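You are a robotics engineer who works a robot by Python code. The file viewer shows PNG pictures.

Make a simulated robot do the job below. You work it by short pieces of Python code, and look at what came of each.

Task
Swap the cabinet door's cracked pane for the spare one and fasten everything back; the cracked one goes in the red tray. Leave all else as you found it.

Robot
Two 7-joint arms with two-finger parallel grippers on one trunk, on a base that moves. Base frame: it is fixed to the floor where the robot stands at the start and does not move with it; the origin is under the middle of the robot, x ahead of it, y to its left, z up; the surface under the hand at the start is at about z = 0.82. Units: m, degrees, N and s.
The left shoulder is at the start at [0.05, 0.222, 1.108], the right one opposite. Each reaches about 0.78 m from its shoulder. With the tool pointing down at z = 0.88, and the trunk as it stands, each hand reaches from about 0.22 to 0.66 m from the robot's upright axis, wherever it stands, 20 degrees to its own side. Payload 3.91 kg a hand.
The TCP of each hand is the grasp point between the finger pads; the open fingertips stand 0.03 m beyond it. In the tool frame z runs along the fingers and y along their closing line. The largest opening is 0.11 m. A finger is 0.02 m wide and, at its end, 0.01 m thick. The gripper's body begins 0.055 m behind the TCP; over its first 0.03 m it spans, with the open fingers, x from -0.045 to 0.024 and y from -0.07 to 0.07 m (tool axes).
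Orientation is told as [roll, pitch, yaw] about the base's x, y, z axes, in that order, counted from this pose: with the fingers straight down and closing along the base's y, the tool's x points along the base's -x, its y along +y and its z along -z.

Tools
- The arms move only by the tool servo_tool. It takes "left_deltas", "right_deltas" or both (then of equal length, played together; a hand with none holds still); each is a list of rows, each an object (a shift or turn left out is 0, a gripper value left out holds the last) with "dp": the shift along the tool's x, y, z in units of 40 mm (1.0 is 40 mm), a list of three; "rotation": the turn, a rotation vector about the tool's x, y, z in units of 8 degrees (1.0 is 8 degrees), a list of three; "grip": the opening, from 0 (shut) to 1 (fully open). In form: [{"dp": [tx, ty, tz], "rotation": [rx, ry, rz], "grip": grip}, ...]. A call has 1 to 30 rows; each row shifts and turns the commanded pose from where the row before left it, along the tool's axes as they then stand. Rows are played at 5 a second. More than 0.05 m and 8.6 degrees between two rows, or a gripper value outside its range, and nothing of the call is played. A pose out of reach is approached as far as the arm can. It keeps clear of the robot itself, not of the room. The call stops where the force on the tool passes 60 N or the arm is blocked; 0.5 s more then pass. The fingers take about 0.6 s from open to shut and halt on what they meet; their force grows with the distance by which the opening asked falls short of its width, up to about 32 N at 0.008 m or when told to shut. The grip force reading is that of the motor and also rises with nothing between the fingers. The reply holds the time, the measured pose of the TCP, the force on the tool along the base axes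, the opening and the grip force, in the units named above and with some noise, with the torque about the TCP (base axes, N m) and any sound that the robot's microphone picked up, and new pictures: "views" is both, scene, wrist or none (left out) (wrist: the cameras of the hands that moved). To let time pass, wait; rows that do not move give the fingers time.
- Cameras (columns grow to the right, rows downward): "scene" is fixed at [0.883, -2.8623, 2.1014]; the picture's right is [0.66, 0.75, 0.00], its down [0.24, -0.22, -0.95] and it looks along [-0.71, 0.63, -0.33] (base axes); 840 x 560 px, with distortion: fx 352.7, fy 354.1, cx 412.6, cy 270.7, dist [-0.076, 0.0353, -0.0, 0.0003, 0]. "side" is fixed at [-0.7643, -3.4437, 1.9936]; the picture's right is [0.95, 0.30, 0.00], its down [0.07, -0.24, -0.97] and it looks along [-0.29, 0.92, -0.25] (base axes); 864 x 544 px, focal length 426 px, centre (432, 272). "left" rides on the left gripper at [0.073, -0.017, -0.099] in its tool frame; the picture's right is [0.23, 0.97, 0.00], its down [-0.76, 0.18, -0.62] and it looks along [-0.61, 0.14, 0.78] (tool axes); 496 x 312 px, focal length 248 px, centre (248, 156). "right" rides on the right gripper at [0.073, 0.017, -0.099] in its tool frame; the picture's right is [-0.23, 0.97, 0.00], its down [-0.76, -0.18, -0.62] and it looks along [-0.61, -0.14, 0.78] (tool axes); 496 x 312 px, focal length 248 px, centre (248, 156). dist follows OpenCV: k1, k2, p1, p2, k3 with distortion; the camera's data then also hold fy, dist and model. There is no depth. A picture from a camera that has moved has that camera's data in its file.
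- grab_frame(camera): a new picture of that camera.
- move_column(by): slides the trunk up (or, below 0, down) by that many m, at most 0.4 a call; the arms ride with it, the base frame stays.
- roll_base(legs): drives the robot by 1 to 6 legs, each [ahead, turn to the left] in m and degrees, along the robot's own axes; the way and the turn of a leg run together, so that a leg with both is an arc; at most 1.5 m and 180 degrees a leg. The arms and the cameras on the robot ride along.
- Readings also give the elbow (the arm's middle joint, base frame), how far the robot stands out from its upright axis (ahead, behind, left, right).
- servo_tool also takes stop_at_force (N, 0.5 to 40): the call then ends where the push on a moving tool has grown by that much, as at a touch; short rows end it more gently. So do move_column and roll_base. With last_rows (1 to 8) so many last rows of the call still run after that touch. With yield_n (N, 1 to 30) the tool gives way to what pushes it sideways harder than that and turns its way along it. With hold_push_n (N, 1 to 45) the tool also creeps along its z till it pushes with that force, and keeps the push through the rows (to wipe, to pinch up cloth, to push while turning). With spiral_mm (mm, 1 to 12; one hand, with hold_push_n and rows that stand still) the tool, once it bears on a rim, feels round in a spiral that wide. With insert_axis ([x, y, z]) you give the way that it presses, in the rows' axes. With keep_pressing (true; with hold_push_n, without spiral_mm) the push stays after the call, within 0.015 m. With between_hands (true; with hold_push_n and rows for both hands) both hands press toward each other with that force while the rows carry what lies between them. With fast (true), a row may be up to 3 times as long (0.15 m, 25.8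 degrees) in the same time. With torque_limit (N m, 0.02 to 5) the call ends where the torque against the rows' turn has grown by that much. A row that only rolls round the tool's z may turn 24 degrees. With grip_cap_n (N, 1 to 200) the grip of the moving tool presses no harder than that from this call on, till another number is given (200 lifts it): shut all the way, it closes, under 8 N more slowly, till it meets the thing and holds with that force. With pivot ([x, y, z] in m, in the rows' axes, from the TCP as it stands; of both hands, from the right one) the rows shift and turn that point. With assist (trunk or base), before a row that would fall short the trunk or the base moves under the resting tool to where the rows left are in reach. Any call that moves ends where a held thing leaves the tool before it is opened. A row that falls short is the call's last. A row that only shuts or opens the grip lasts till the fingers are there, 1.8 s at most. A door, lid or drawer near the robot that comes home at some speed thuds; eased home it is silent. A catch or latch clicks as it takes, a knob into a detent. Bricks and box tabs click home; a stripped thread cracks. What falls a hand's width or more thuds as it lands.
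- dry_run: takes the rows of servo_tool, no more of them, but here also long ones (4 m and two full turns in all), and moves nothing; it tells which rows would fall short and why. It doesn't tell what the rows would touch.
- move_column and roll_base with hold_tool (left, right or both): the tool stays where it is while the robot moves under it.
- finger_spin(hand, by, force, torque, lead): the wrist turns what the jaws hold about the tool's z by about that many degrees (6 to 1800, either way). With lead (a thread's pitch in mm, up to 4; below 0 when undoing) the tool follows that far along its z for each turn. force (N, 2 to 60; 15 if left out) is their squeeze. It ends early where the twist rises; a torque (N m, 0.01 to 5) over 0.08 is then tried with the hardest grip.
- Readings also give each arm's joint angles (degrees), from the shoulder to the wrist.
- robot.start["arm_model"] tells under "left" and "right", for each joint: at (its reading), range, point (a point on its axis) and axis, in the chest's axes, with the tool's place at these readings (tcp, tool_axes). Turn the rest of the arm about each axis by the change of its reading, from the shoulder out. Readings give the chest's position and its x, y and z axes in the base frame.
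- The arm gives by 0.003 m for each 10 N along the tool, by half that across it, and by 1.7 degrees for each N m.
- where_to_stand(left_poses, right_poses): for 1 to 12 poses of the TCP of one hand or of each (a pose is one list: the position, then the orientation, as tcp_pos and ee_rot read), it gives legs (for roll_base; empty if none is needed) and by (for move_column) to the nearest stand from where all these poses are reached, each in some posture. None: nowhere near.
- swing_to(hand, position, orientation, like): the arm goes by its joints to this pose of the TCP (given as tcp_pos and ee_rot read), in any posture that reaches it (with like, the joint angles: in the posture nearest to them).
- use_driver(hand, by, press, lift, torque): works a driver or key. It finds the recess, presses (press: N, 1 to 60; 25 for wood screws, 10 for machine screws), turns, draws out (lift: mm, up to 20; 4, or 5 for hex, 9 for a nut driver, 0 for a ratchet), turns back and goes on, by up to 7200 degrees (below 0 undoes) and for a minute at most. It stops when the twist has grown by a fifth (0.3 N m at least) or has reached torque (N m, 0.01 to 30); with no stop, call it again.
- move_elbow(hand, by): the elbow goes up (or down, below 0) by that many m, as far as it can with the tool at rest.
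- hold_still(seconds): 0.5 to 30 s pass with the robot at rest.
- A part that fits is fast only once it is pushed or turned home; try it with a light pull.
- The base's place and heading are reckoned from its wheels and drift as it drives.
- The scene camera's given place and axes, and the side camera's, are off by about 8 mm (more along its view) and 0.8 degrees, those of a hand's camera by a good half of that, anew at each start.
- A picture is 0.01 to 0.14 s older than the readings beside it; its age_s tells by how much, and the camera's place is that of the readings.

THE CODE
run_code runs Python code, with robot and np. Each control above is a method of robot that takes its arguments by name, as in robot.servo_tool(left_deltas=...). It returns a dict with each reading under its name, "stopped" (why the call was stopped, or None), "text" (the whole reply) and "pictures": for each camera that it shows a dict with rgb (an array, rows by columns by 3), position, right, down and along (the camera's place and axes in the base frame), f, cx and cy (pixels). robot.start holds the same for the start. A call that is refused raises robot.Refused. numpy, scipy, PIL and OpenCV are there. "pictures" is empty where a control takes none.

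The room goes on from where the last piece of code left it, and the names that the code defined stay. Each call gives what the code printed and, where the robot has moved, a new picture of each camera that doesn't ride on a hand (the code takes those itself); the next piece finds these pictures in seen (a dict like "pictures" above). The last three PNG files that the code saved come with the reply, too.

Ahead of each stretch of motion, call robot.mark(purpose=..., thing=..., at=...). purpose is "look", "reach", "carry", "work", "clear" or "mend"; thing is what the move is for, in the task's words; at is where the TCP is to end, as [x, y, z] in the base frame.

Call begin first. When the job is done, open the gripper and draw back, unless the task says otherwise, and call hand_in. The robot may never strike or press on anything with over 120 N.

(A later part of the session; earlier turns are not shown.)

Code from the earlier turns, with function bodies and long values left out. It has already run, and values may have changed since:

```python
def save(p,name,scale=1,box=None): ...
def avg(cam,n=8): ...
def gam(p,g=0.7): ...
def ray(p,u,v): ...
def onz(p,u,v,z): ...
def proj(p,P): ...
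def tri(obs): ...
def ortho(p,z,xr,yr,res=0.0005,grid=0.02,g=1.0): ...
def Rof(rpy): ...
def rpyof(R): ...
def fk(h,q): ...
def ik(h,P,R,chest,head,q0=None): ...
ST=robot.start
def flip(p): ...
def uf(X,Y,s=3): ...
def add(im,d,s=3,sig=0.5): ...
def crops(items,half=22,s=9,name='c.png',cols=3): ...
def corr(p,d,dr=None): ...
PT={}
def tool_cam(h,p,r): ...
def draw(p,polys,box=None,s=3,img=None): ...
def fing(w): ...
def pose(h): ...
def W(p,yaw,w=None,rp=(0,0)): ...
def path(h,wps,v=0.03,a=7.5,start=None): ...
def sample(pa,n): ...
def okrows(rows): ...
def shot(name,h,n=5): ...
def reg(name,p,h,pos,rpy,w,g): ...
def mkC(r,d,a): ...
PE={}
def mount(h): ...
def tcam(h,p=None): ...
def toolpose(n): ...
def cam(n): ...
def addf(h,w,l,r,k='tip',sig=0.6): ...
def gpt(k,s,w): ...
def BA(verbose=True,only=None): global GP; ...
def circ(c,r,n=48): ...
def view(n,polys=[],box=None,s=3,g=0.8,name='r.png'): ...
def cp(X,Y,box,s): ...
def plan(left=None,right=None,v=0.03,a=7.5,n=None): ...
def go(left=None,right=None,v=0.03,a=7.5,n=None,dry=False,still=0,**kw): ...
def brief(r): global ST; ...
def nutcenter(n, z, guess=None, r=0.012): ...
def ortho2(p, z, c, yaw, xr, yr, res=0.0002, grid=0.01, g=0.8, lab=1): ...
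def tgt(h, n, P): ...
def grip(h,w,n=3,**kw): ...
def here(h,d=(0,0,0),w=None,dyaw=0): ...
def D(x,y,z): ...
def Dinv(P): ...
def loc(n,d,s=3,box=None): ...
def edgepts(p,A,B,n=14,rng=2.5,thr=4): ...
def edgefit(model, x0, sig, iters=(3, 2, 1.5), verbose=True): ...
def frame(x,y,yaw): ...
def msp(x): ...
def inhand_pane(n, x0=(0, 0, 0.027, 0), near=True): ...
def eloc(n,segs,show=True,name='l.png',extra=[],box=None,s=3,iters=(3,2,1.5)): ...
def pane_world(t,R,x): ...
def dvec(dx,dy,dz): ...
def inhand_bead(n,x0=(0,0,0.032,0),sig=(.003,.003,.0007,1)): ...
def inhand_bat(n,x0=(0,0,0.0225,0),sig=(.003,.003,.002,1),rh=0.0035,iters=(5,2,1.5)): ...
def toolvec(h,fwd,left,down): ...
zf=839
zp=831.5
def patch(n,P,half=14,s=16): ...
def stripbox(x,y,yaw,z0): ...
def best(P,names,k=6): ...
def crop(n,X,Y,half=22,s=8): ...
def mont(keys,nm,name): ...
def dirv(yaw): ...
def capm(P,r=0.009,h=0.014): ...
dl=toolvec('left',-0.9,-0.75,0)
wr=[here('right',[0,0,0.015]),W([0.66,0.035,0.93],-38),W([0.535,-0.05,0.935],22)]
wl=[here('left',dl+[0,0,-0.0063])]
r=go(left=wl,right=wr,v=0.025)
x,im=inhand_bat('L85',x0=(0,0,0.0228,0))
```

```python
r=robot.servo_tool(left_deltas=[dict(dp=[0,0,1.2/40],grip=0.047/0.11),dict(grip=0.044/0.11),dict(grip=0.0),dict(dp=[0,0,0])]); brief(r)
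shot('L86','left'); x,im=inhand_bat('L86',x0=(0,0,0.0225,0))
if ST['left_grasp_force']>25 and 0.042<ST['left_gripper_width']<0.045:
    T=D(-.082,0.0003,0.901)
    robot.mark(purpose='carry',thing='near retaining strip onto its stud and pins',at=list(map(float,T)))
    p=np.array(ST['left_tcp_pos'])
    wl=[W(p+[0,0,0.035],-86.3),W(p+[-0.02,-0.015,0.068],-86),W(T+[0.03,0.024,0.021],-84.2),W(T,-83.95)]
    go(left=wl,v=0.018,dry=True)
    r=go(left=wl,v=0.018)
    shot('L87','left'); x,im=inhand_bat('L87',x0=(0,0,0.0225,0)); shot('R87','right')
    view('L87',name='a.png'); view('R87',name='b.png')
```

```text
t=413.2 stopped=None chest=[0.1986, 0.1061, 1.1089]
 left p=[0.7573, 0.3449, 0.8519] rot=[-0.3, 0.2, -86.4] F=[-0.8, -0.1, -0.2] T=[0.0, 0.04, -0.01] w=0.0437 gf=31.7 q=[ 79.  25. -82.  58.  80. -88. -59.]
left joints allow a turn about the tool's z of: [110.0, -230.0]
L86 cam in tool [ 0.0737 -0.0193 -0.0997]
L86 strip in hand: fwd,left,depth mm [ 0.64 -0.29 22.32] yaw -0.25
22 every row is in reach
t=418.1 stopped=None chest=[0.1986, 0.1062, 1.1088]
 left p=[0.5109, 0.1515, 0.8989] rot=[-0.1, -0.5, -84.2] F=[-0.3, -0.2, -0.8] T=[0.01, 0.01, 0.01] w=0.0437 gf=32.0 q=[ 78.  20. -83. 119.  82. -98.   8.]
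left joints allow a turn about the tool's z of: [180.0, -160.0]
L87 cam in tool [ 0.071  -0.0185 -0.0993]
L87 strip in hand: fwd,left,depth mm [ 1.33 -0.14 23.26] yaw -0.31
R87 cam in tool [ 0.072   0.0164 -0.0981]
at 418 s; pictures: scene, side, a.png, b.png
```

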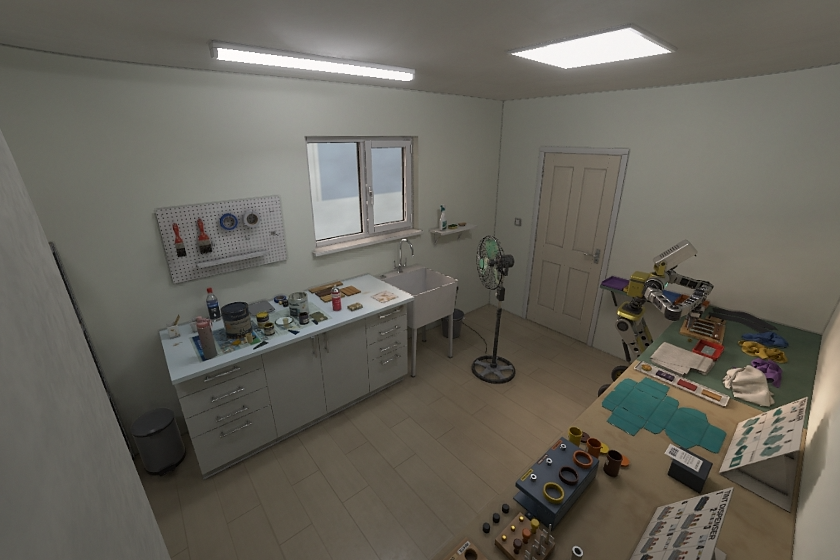

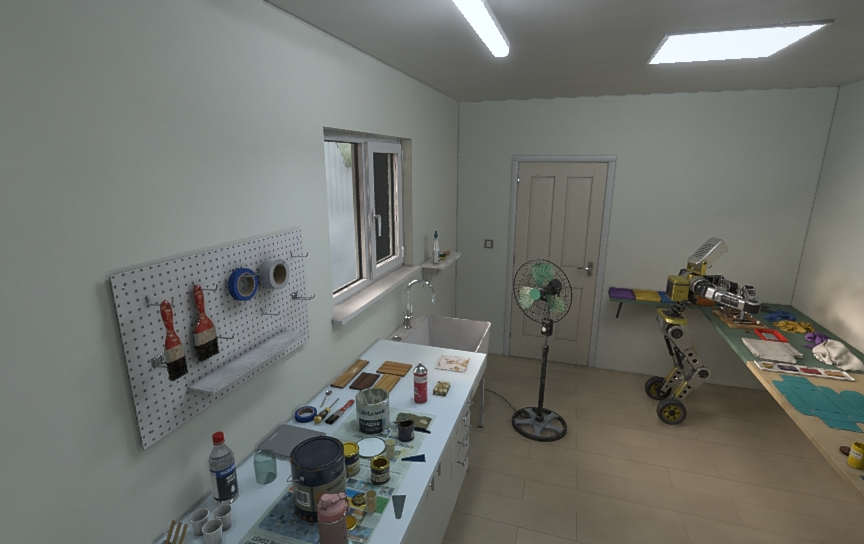

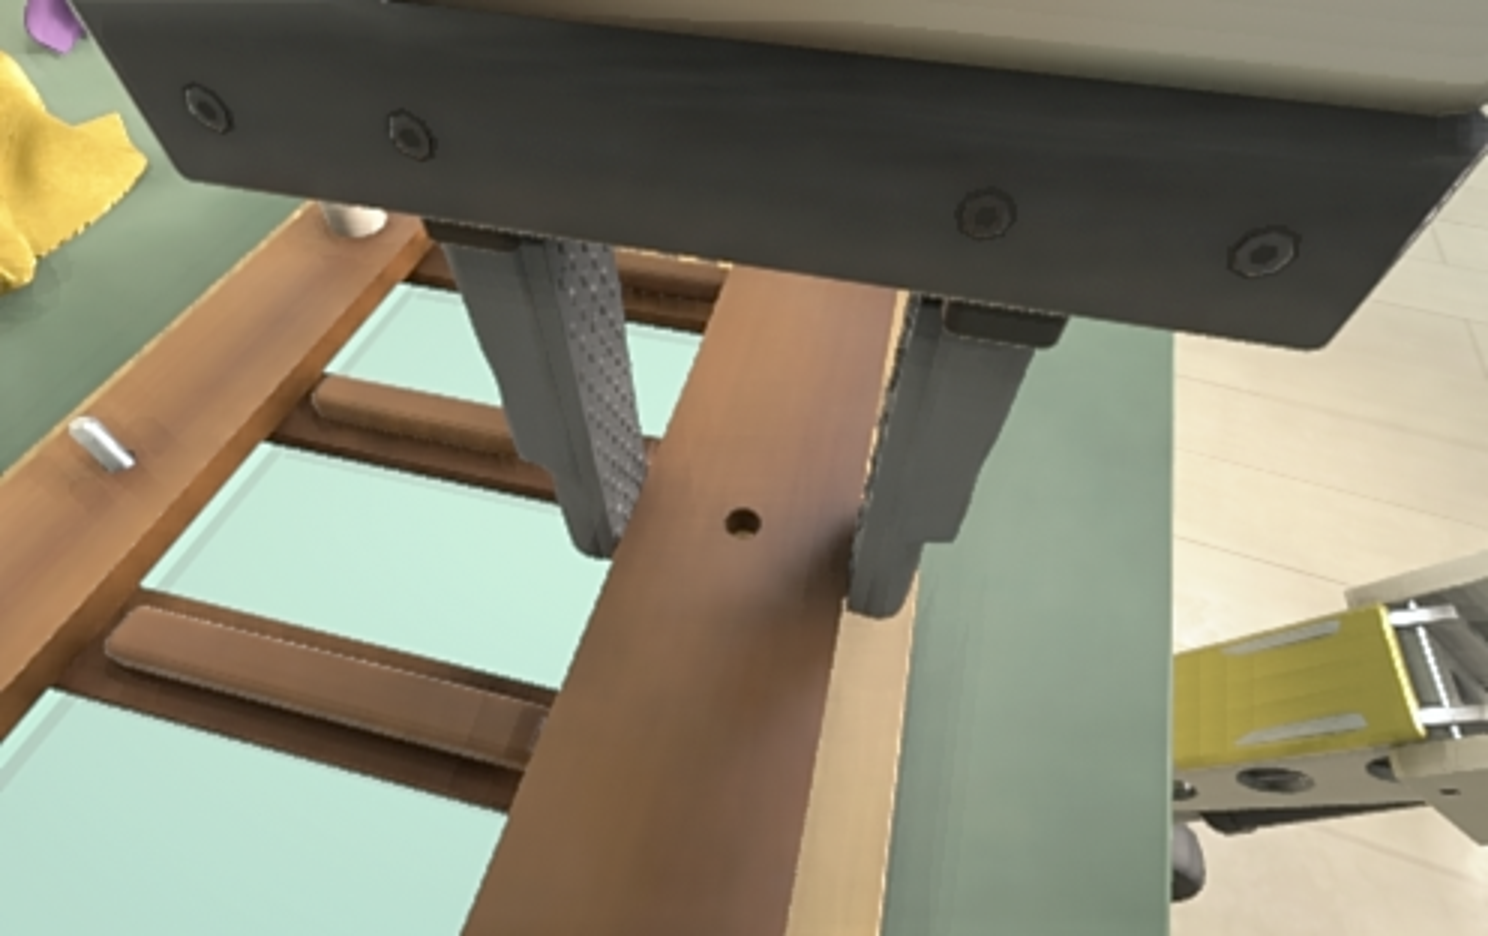

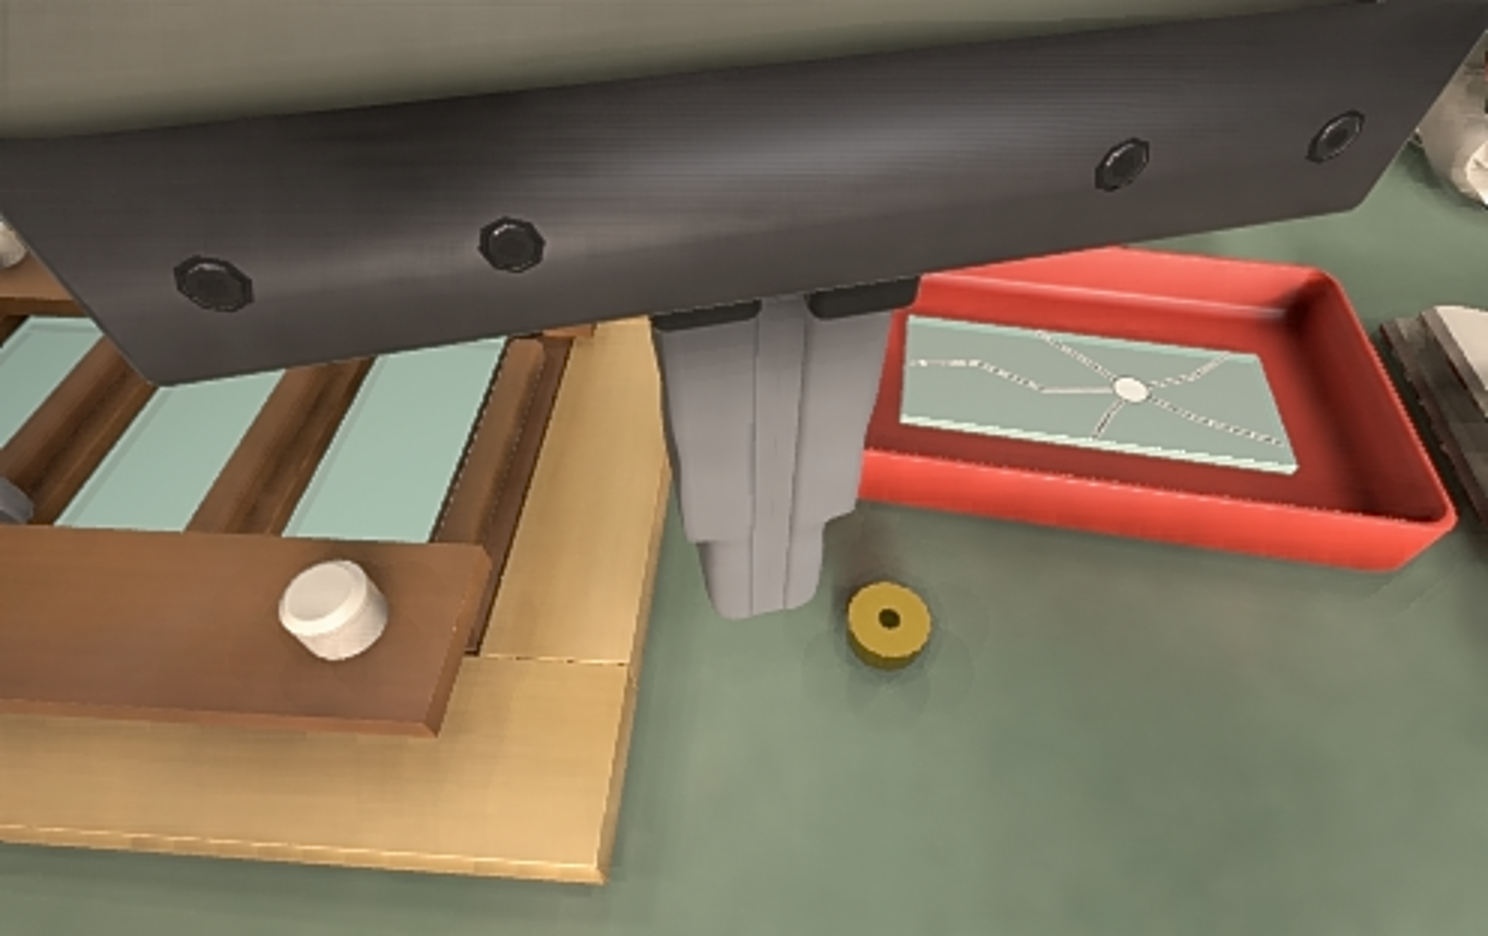

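```python
segsLn=[((-120,16,zf),(-120,50,zf)),((120,-15,zf),(120,-110,zf)),((60,-25,zp),(-5,-25,zp)),((55,25,838.5),(-35,25,838.5)),((55,51,zp),(-40,51,zp)),((62,-101,zp),(50,-101,zp)),((69.2,55,zp),(69.2,62,zp))][:6]
studF=[[D(.082,0,.8475),D(.082,0,.863)],circ(D(.082,0,.863),0.003),circ(D(-.082,0,.863),0.003)]
eloc('L87',segsLn,name='a.png',extra=studF)
eloc('L26',segsLn[:1]+segsLn[2:5],show=False); eloc('L25',segsLn[:1]+segsLn[2:5],show=False)
segsRn=[((-120,-30,zf),(-120,-165,zf)),((-115,-170,zf),(40,-170,zf)),((-70.1,-133,zf),(-70.1,-167,zf)),((-30,-51,zp),(45,-51,zp)),((-30,-101,838.5),(45,-101,838.5)),((-30,-25,838.5),(20,-25,838.5))]
eloc('R87',segsRn,show=False)
def fitstrip(n,z0,sidey=-1):
    c=cam(n)
    def m(x):
        cs,sn=np.cos(np.radians(x[3])),np.sin(np.radians(x[3]))
        P=lambda u,v,dz: D(-.082+x[0]+cs*u-sn*v,x[1]+sn*u+cs*v,z0+x[2]+dz)
        return [(c,P(.022,-.13,.008),P(.022,-.02,.008)),(c,P(-.022,-.13,0),P(-.022,-.04,0)),(c,P(-.022,-.13,.008),P(-.022,-.04,.008)),(c,P(-.02,-.135,0),P(.0,-.135,0)),(c,P(-.02,-.135,.008),P(.02,-.135,.008))]
    x=edgefit(m,np.zeros(4),np.array([.002,.002,.0012,1])); print('strip',np.round(x[:3]*1e3,2),round(x[3],2),'right pin hole dx',round(x[0]*1e3+110*np.radians(x[3]),2)); return x,m
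x,m=fitstrip('R87',0.8685)
view('R87',[[A,B] for _,A,B in m(x)]+capm(D(-.082+x[0]+.11*np.radians(x[3]),-.11+x[1],0.8765+x[2]),r=0.0095),(0,150,220,312),6,name='b.png');
```

```text
edges [(14, -0.05), (14, -0.06), (14, 0.14), (14, -1.07), (14, 0.12), (14, 0.07)]
L87 dev mm [ 1.4 -1.7 -0.2] door [-80.1  -1.1 898.7] rpy [ -0.08  -0.26 -84.01]
edges [(14, -0.02), (14, 0.05), (14, -0.05), (14, 0.04)]
L26 dev mm [ 1.8 -3.2  0.2] door [-80.3  -4.4 908. ] rpy [  0.42   3.25 -83.87]
edges [(14, 0.01), (14, 0.01), (14, -0.06), (14, 0.02)]
L25 dev mm [-0.2 -1.2  0.6] door [-81.4  -1.2 871.1] rpy [  0.36   2.95 -83.89]
edges [(14, -0.07), (13, 0.17), (14, 0.09), (14, 0.33), (14, -0.59), (14, -0.05)]
R87 dev mm [-0.2  0.8  1.8] door [ -77.3 -203.2  936.1] rpy [-0.75  0.29 21.92]
edges [(14, 0.07), (13, 0.31), (14, -0.24), (14, -0.15), (14, 0.39)]
strip [ 0.39 -0.85  0.42] 0.66 right pin hole dx 1.67
at 418 s; pictures: a.png, b.png
```

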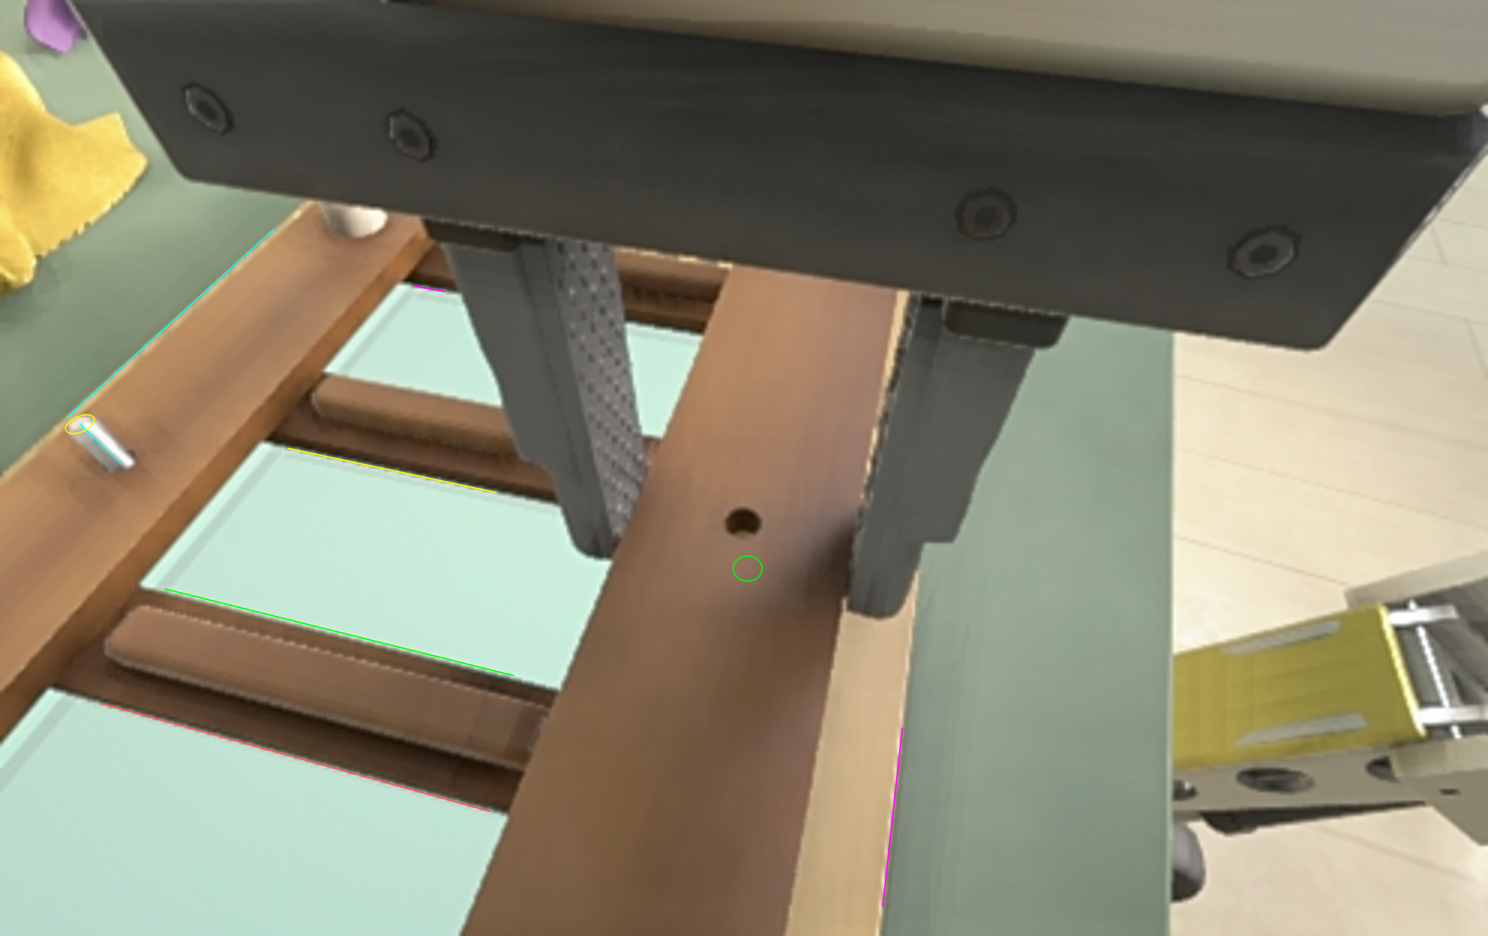

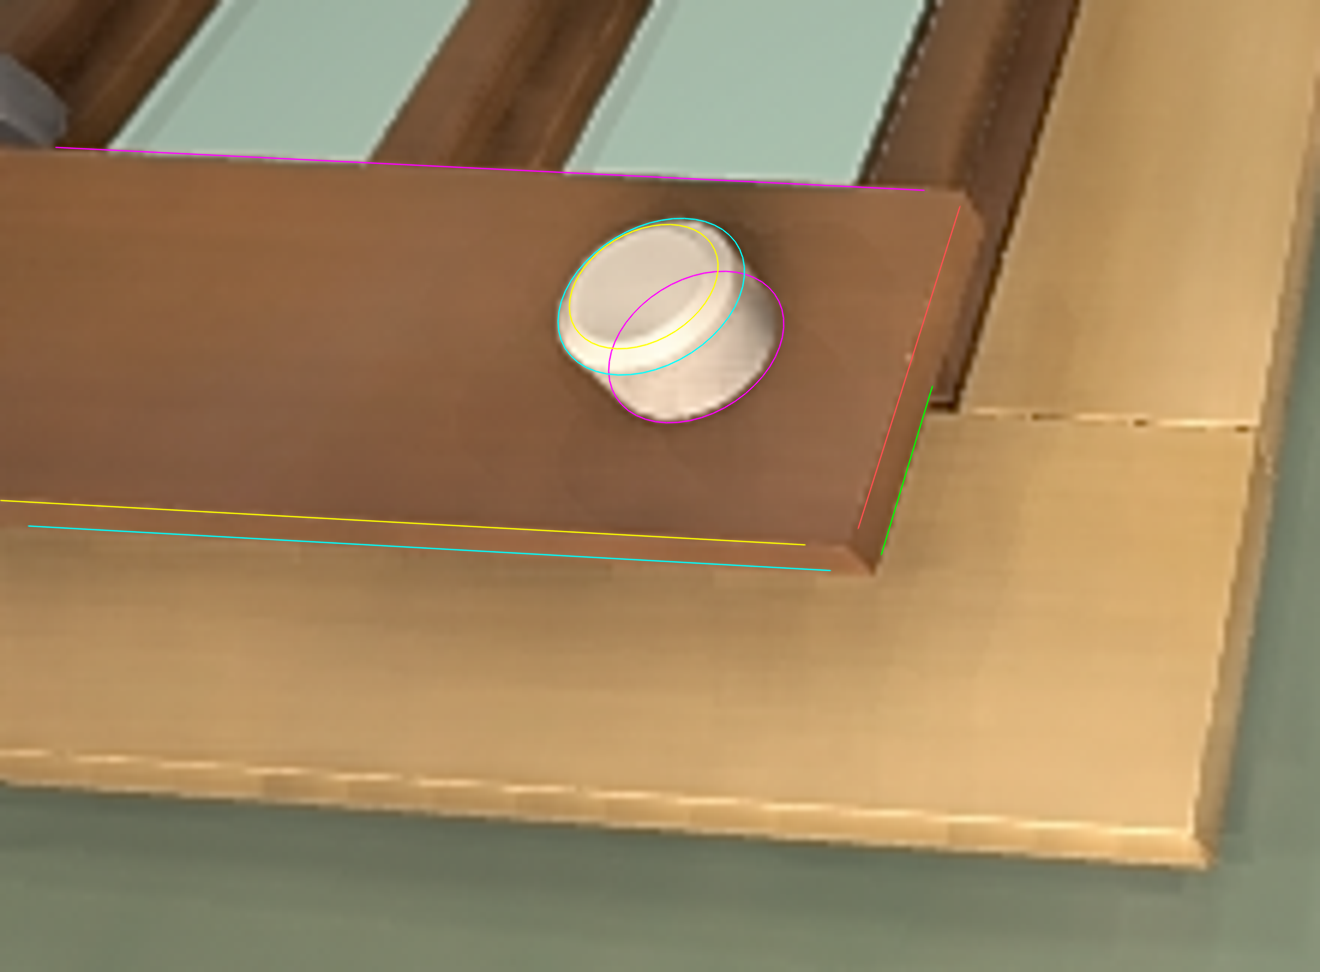

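```python
robot.mark(purpose='carry',thing='near retaining strip onto its stud and pins',at=list(map(float,D(-.082,0.0005,0.870))))
p=np.array(ST['left_tcp_pos']); d=dvec(-1.2,1.3,0)
r=go(left=[W(p+d+[0,0,-0.002],-84.4,rp=(-0.2,0.1)),W(p+d+[0,0,-0.033],-84.4,rp=(-0.2,0.1))],v=0.002,stop_at_force=3)
shot('L88','left'); shot('R88','right'); PE['R88']=PE['R87']
z0=ST['left_tcp_pos'][2]-0.0302
x,m=fitstrip('R88',z0)
view('R88',[[A,B] for _,A,B in m(x)]+capm(D(-.082+x[0]+.11*np.radians(x[3]),-.11+x[1],z0+.008+x[2]),r=0.0095),(0,150,220,312),6,name='b.png')
save(np.hstack([view(n,[],(230,145,266,190),16,name=None) for n in('L88','L25')]),'a.png')
```

```text
t=422.1 stopped=stopped in row 18 (left hand): the force on the tool changed by as much as was asked; the commanded pose now lies on the row's line, as far along as the tool got chest=[0.1986, 0.1061, 1.1087]
 left p=[0.5083, 0.1532, 0.8716] rot=[-0.2, 0.1, -84.1] F=[0.9, 1.1, 0.9] T=[-0.11, -0.01, -0.02] w=0.0437 gf=32.3 q=[ 75.  21. -86. 118.  78. -96.   8.]
left joints allow a turn about the tool's z of: [180.0, -170.0] | stopped in row 18 (left hand): the force on the tool changed by as much as was asked; the commanded pose now lies on the row's line, as far along as the tool got
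L88 cam in tool [ 0.0704 -0.018  -0.0999]
R88 cam in tool [ 0.0722  0.0164 -0.0979]
edges [(13, 0.08), (14, 0.1), (11, -0.33), (14, -0.17), (14, 0.23)]
strip [-1.78  0.39 -0.8 ] 0.5 right pin hole dx -0.83
at 422 s; pictures: scene, side, b.png, a.png
```

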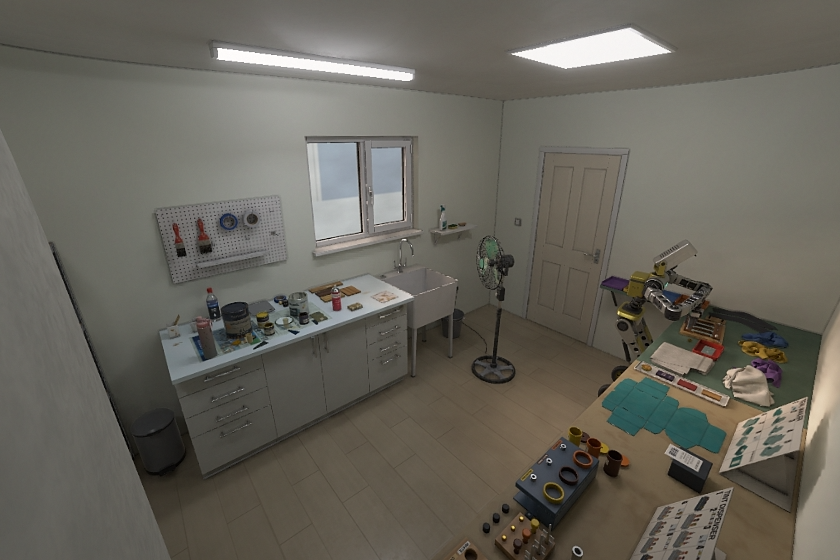

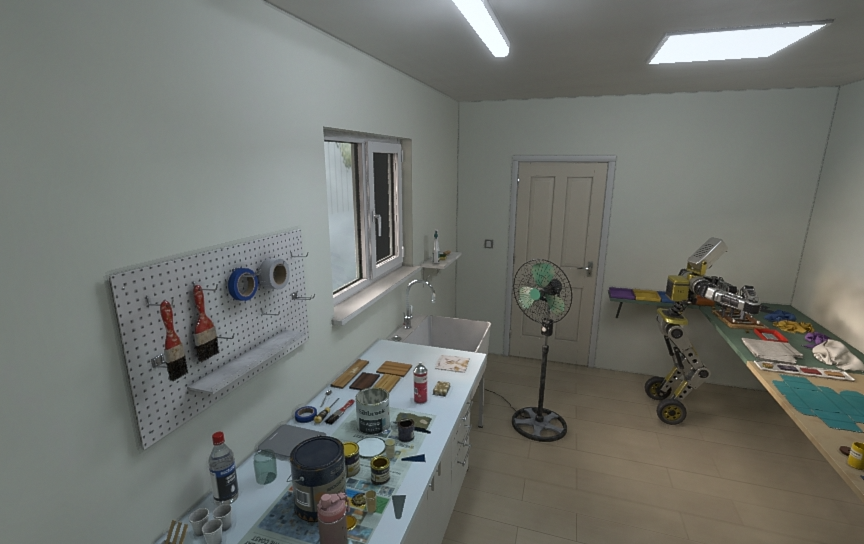

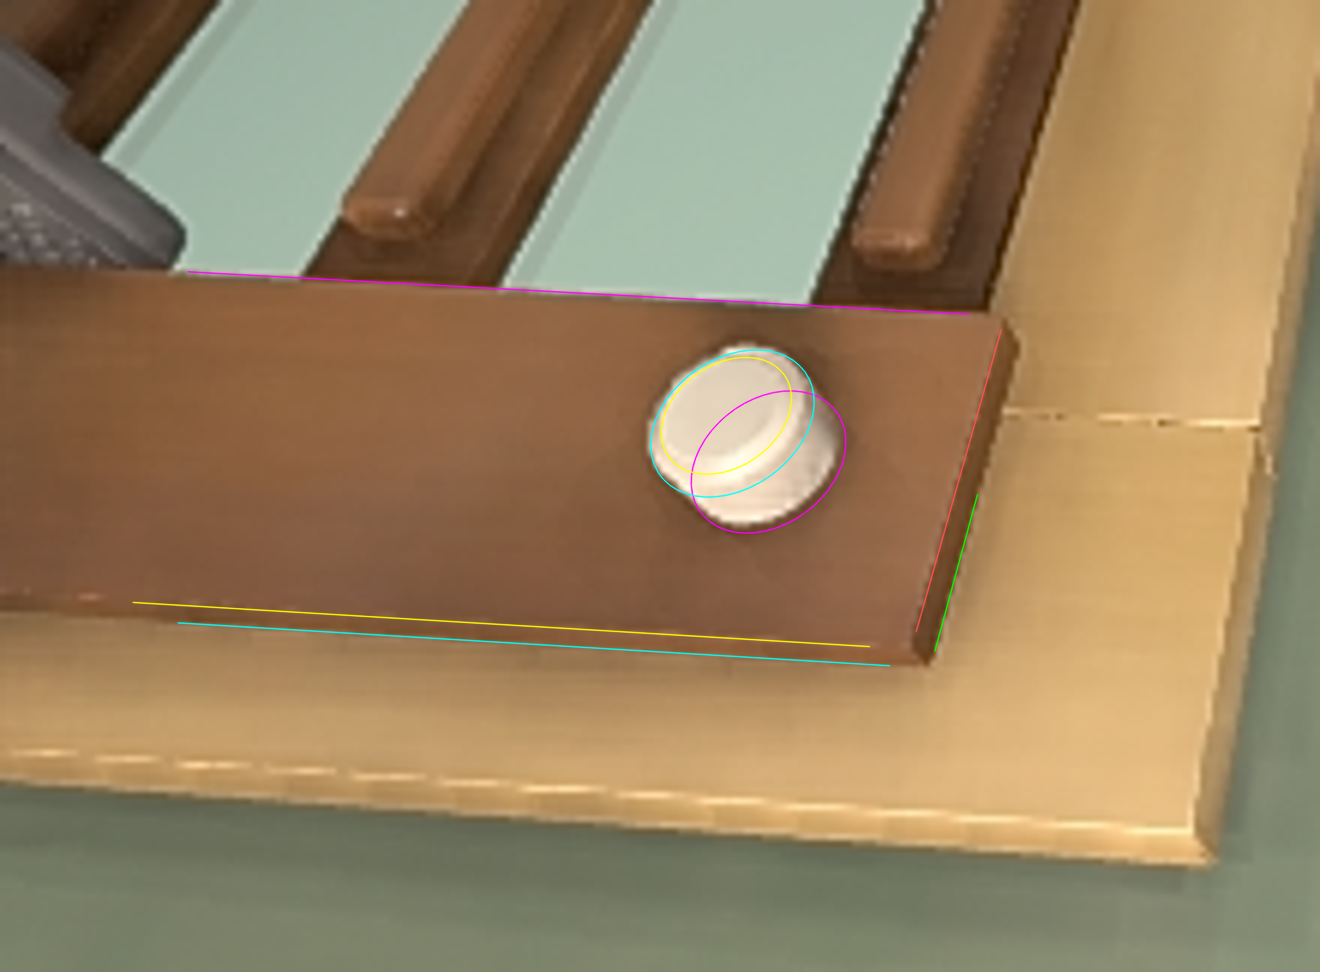

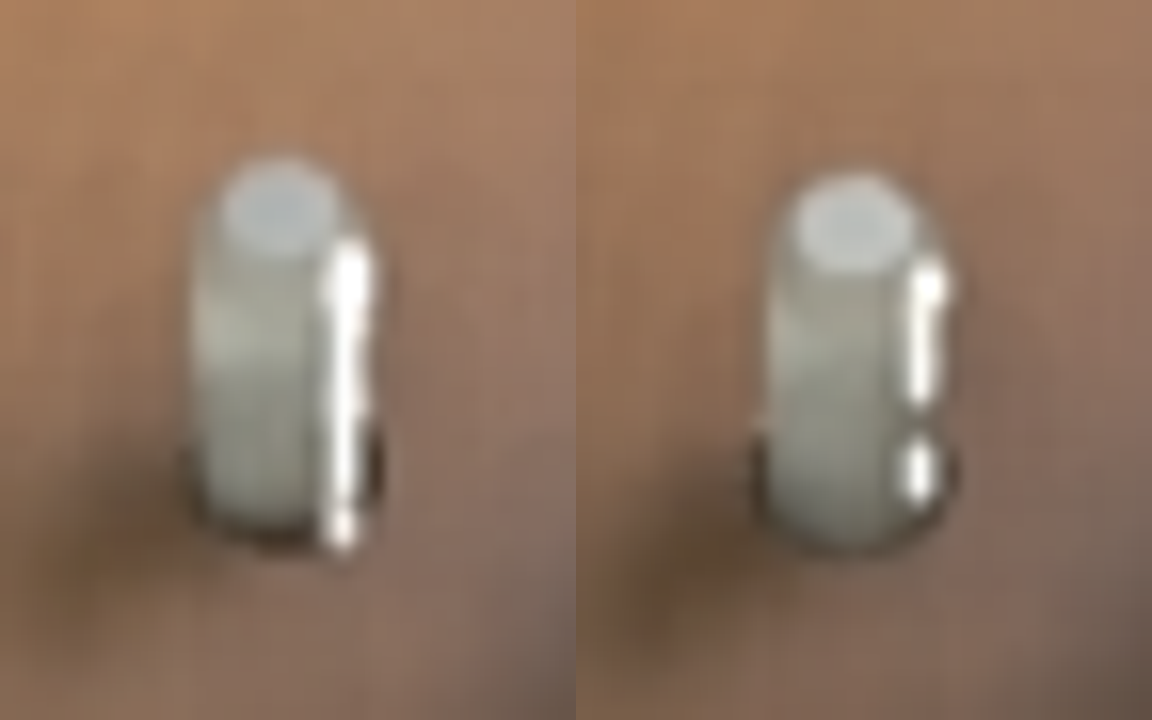

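```python
robot.mark(purpose='clear',thing='near retaining strip',at=list(map(float,D(-.082,0,0.905))))
grip('left',0.053,n=1)
kNL=D(-.082,.11,0.912)
robot.mark(purpose='reach',thing='left push-on cap of the near strip',at=list(map(float,kNL)))
p=np.array(ST['left_tcp_pos'])
wp=[here('left',[0,0,0.022],w=0.053),W(p+dvec(0,12,45),-81,0.05),W(D(-.082,.085,0.923),-58,0.004),W(kNL,-50,0.0)]
go(left=wp,v=0.022,dry=True)
r=go(left=wp,v=0.022)
shot('L89','left'); view('L89',capm(D(-.082,.11,.8475))+stripbox(-.082,0,0,0.8395),name='a.png');
```

```text
t=422.8 stopped=None chest=[0.1986, 0.1061, 1.1088]
 left p=[0.5081, 0.1531, 0.8716] rot=[0.2, 0.6, -84.1] F=[-0.7, 0.7, -0.3] T=[0.02, -0.03, 0.01] w=0.0525 gf=0.0 q=[ 75.  20. -86. 118.  77. -96.   8.]
left joints allow a turn about the tool's z of: [180.0, -170.0]
8 every row is in reach
t=424.9 stopped=None chest=[0.1986, 0.1061, 1.1088]
 left p=[0.5007, 0.2603, 0.9125] rot=[-0.5, -0.1, -49.9] F=[-0.3, 0.6, 0.4] T=[-0.02, -0.01, 0.0] w=0.0 gf=24.1 q=[ 76.  44. -76. 131.  85. -99.  31.]
left joints allow a turn about the tool's z of: [200.0, -140.0]
L89 cam in tool [ 0.0725 -0.0194 -0.1005]
at 425 s; pictures: scene, side, a.png
```

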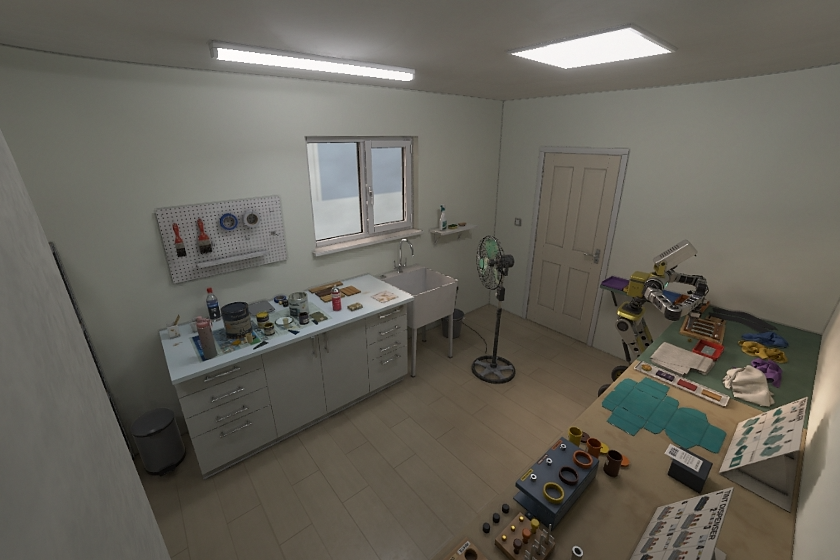

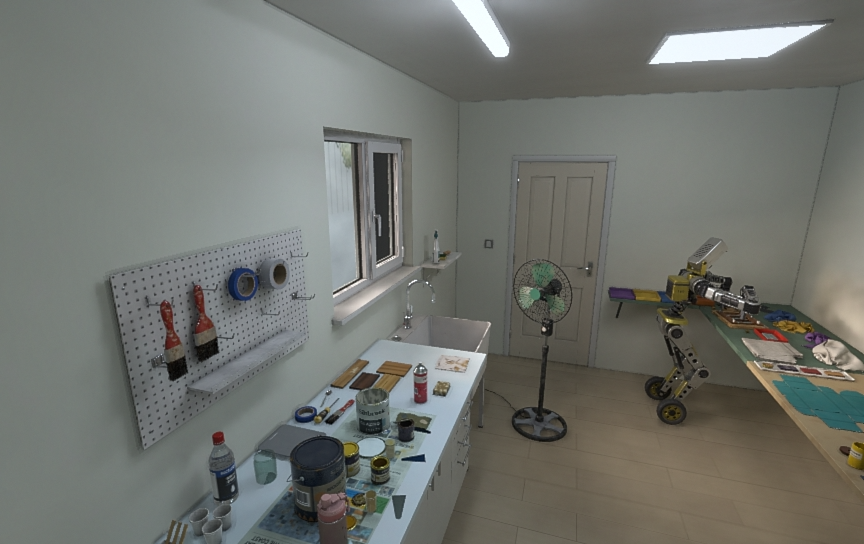

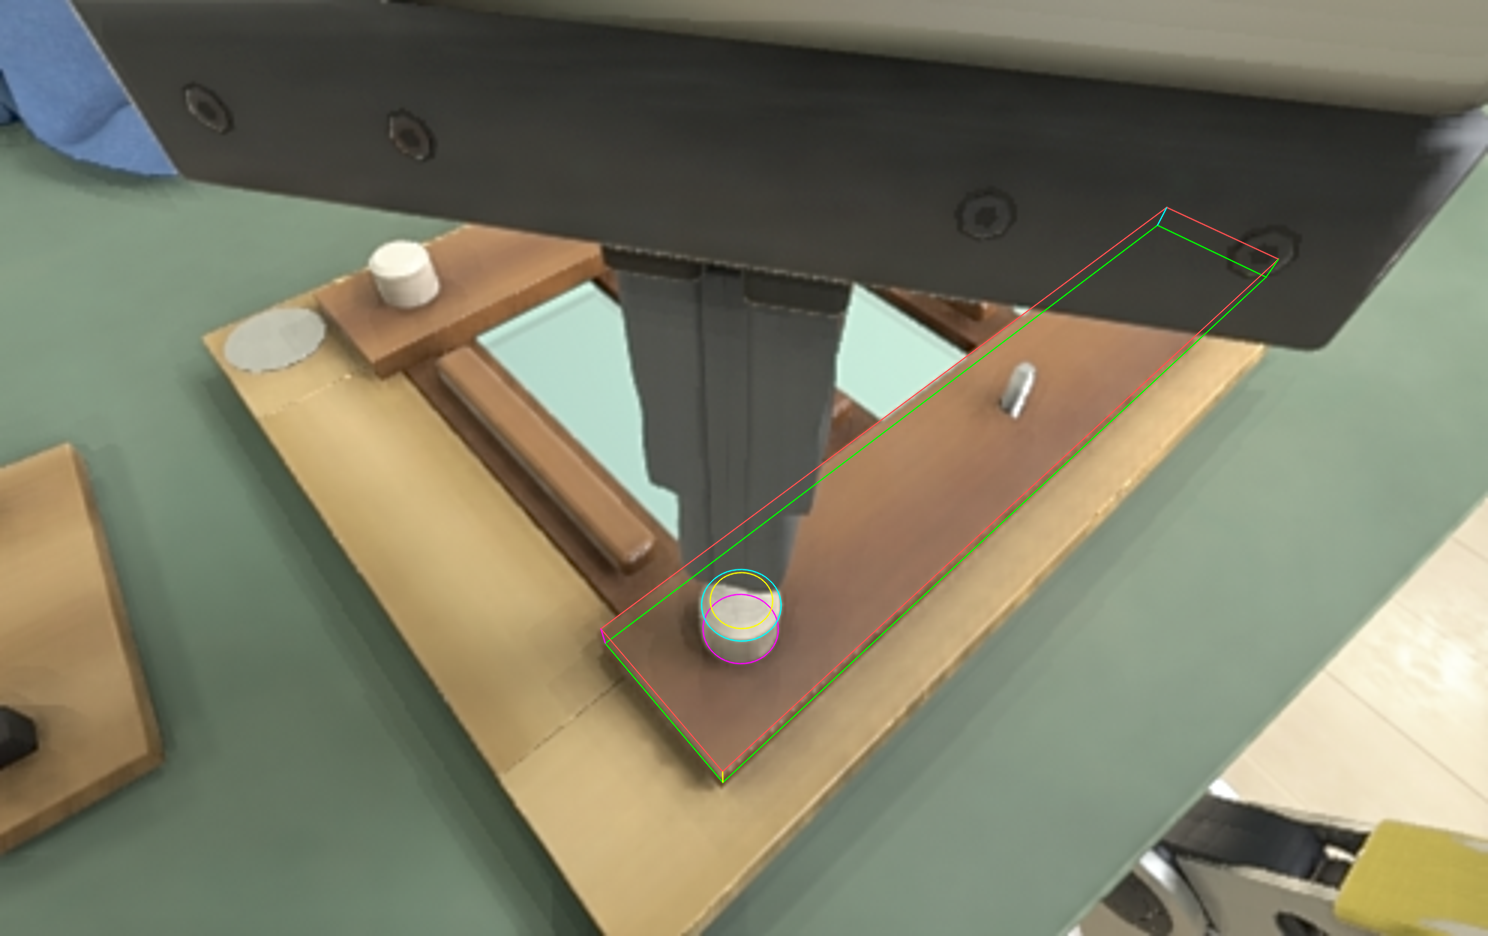

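```python
def presscap(h,thing,P):
    robot.mark(purpose='work',thing='press '+thing+' home',at=[float(P[0]),float(P[1]),0.893])
    dz=(ST[h+'_tcp_pos'][2]-0.897)*1e3; k=max(1,int(np.ceil(dz/4.5)))
    rows=[dict(dp=[0,0,dz/k/40])]*k+[dict(dp=[0,0,1.8/40])]*12
    r=robot.servo_tool(**{h+'_deltas':rows},stop_at_force=23); brief(r); return 'snap' in r['text']
ok=presscap('left','left push-on cap of the near strip',kNL)
if ok:
    kFL=D(.082,.11,0.91); kNR=D(-.082,-.11,0.91)
    robot.mark(purpose='reach',thing='left push-on cap of the far strip (left hand) and right cap of the near strip (right hand)',at=list(map(float,kFL)))
    wl=[here('left',[0,0,0.012]),W(D(-.05,.11,0.918),-44),W(D(.05,.11,0.918),-24),W(kFL,-18)]
    wr=[W(D(-.08,-.15,0.926),19),W(kNR,16)]
    go(left=wl,right=wr,v=0.025,dry=True)
    r=go(left=wl,right=wr,v=0.025)
    shot('L90','left'); shot('R90','right')
    view('L90',capm(D(.082,.11,.8475)),name='a.png'); view('R90',capm(D(-.082,-.11,.8475)),name='b.png')
```

```text
t=427.8 stopped=stopped in row 12 (left hand): the force on the tool changed by as much as was asked; the commanded pose now lies on the row's line, as far along as the tool got chest=[0.1986, 0.1061, 1.1086]
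 left p=[0.5012, 0.261, 0.893] rot=[-0.2, -0.2, -50.1] F=[0.8, 0.7, 0.9] T=[0.01, -0.01, -0.03] w=0.0 gf=24.4 q=[ 73.  44. -78. 131.  81. -98.  30.]
left joints allow a turn about the tool's z of: [200.0, -140.0] | heard: snap | stopped in row 12 (left hand): the force on the tool changed by as much as was asked; the commanded pose now lies on the row's line, as far along as the tool got
9 every row is in reach
t=430.1 stopped=None chest=[0.1986, 0.1061, 1.1088]
 left p=[0.6623, 0.2764, 0.9088] rot=[0.1, 0.1, -18.1] F=[1.1, 0.0, 0.6] T=[0.0, 0.0, 0.0] w=0.0 gf=24.5 q=[ 78.  32. -75.  92.  80. -99.  35.]
 right p=[0.5197, 0.0409, 0.91] rot=[-0.2, -0.1, 16.2] F=[0.1, -0.2, -0.2] T=[0.02, 0.0, 0.01] w=0.0 gf=24.1 q=[  78.   35.  -80.  127.  -96.   98. -100.]
left joints allow a turn about the tool's z of: [200.0, -140.0] | right joints allow a turn about the tool's z of: [270.0, -70.0]
L90 cam in tool [ 0.0736 -0.0173 -0.0995]
R90 cam in tool [ 0.0722  0.0169 -0.0971]
at 430 s; pictures: scene, side, a.png, b.png
```

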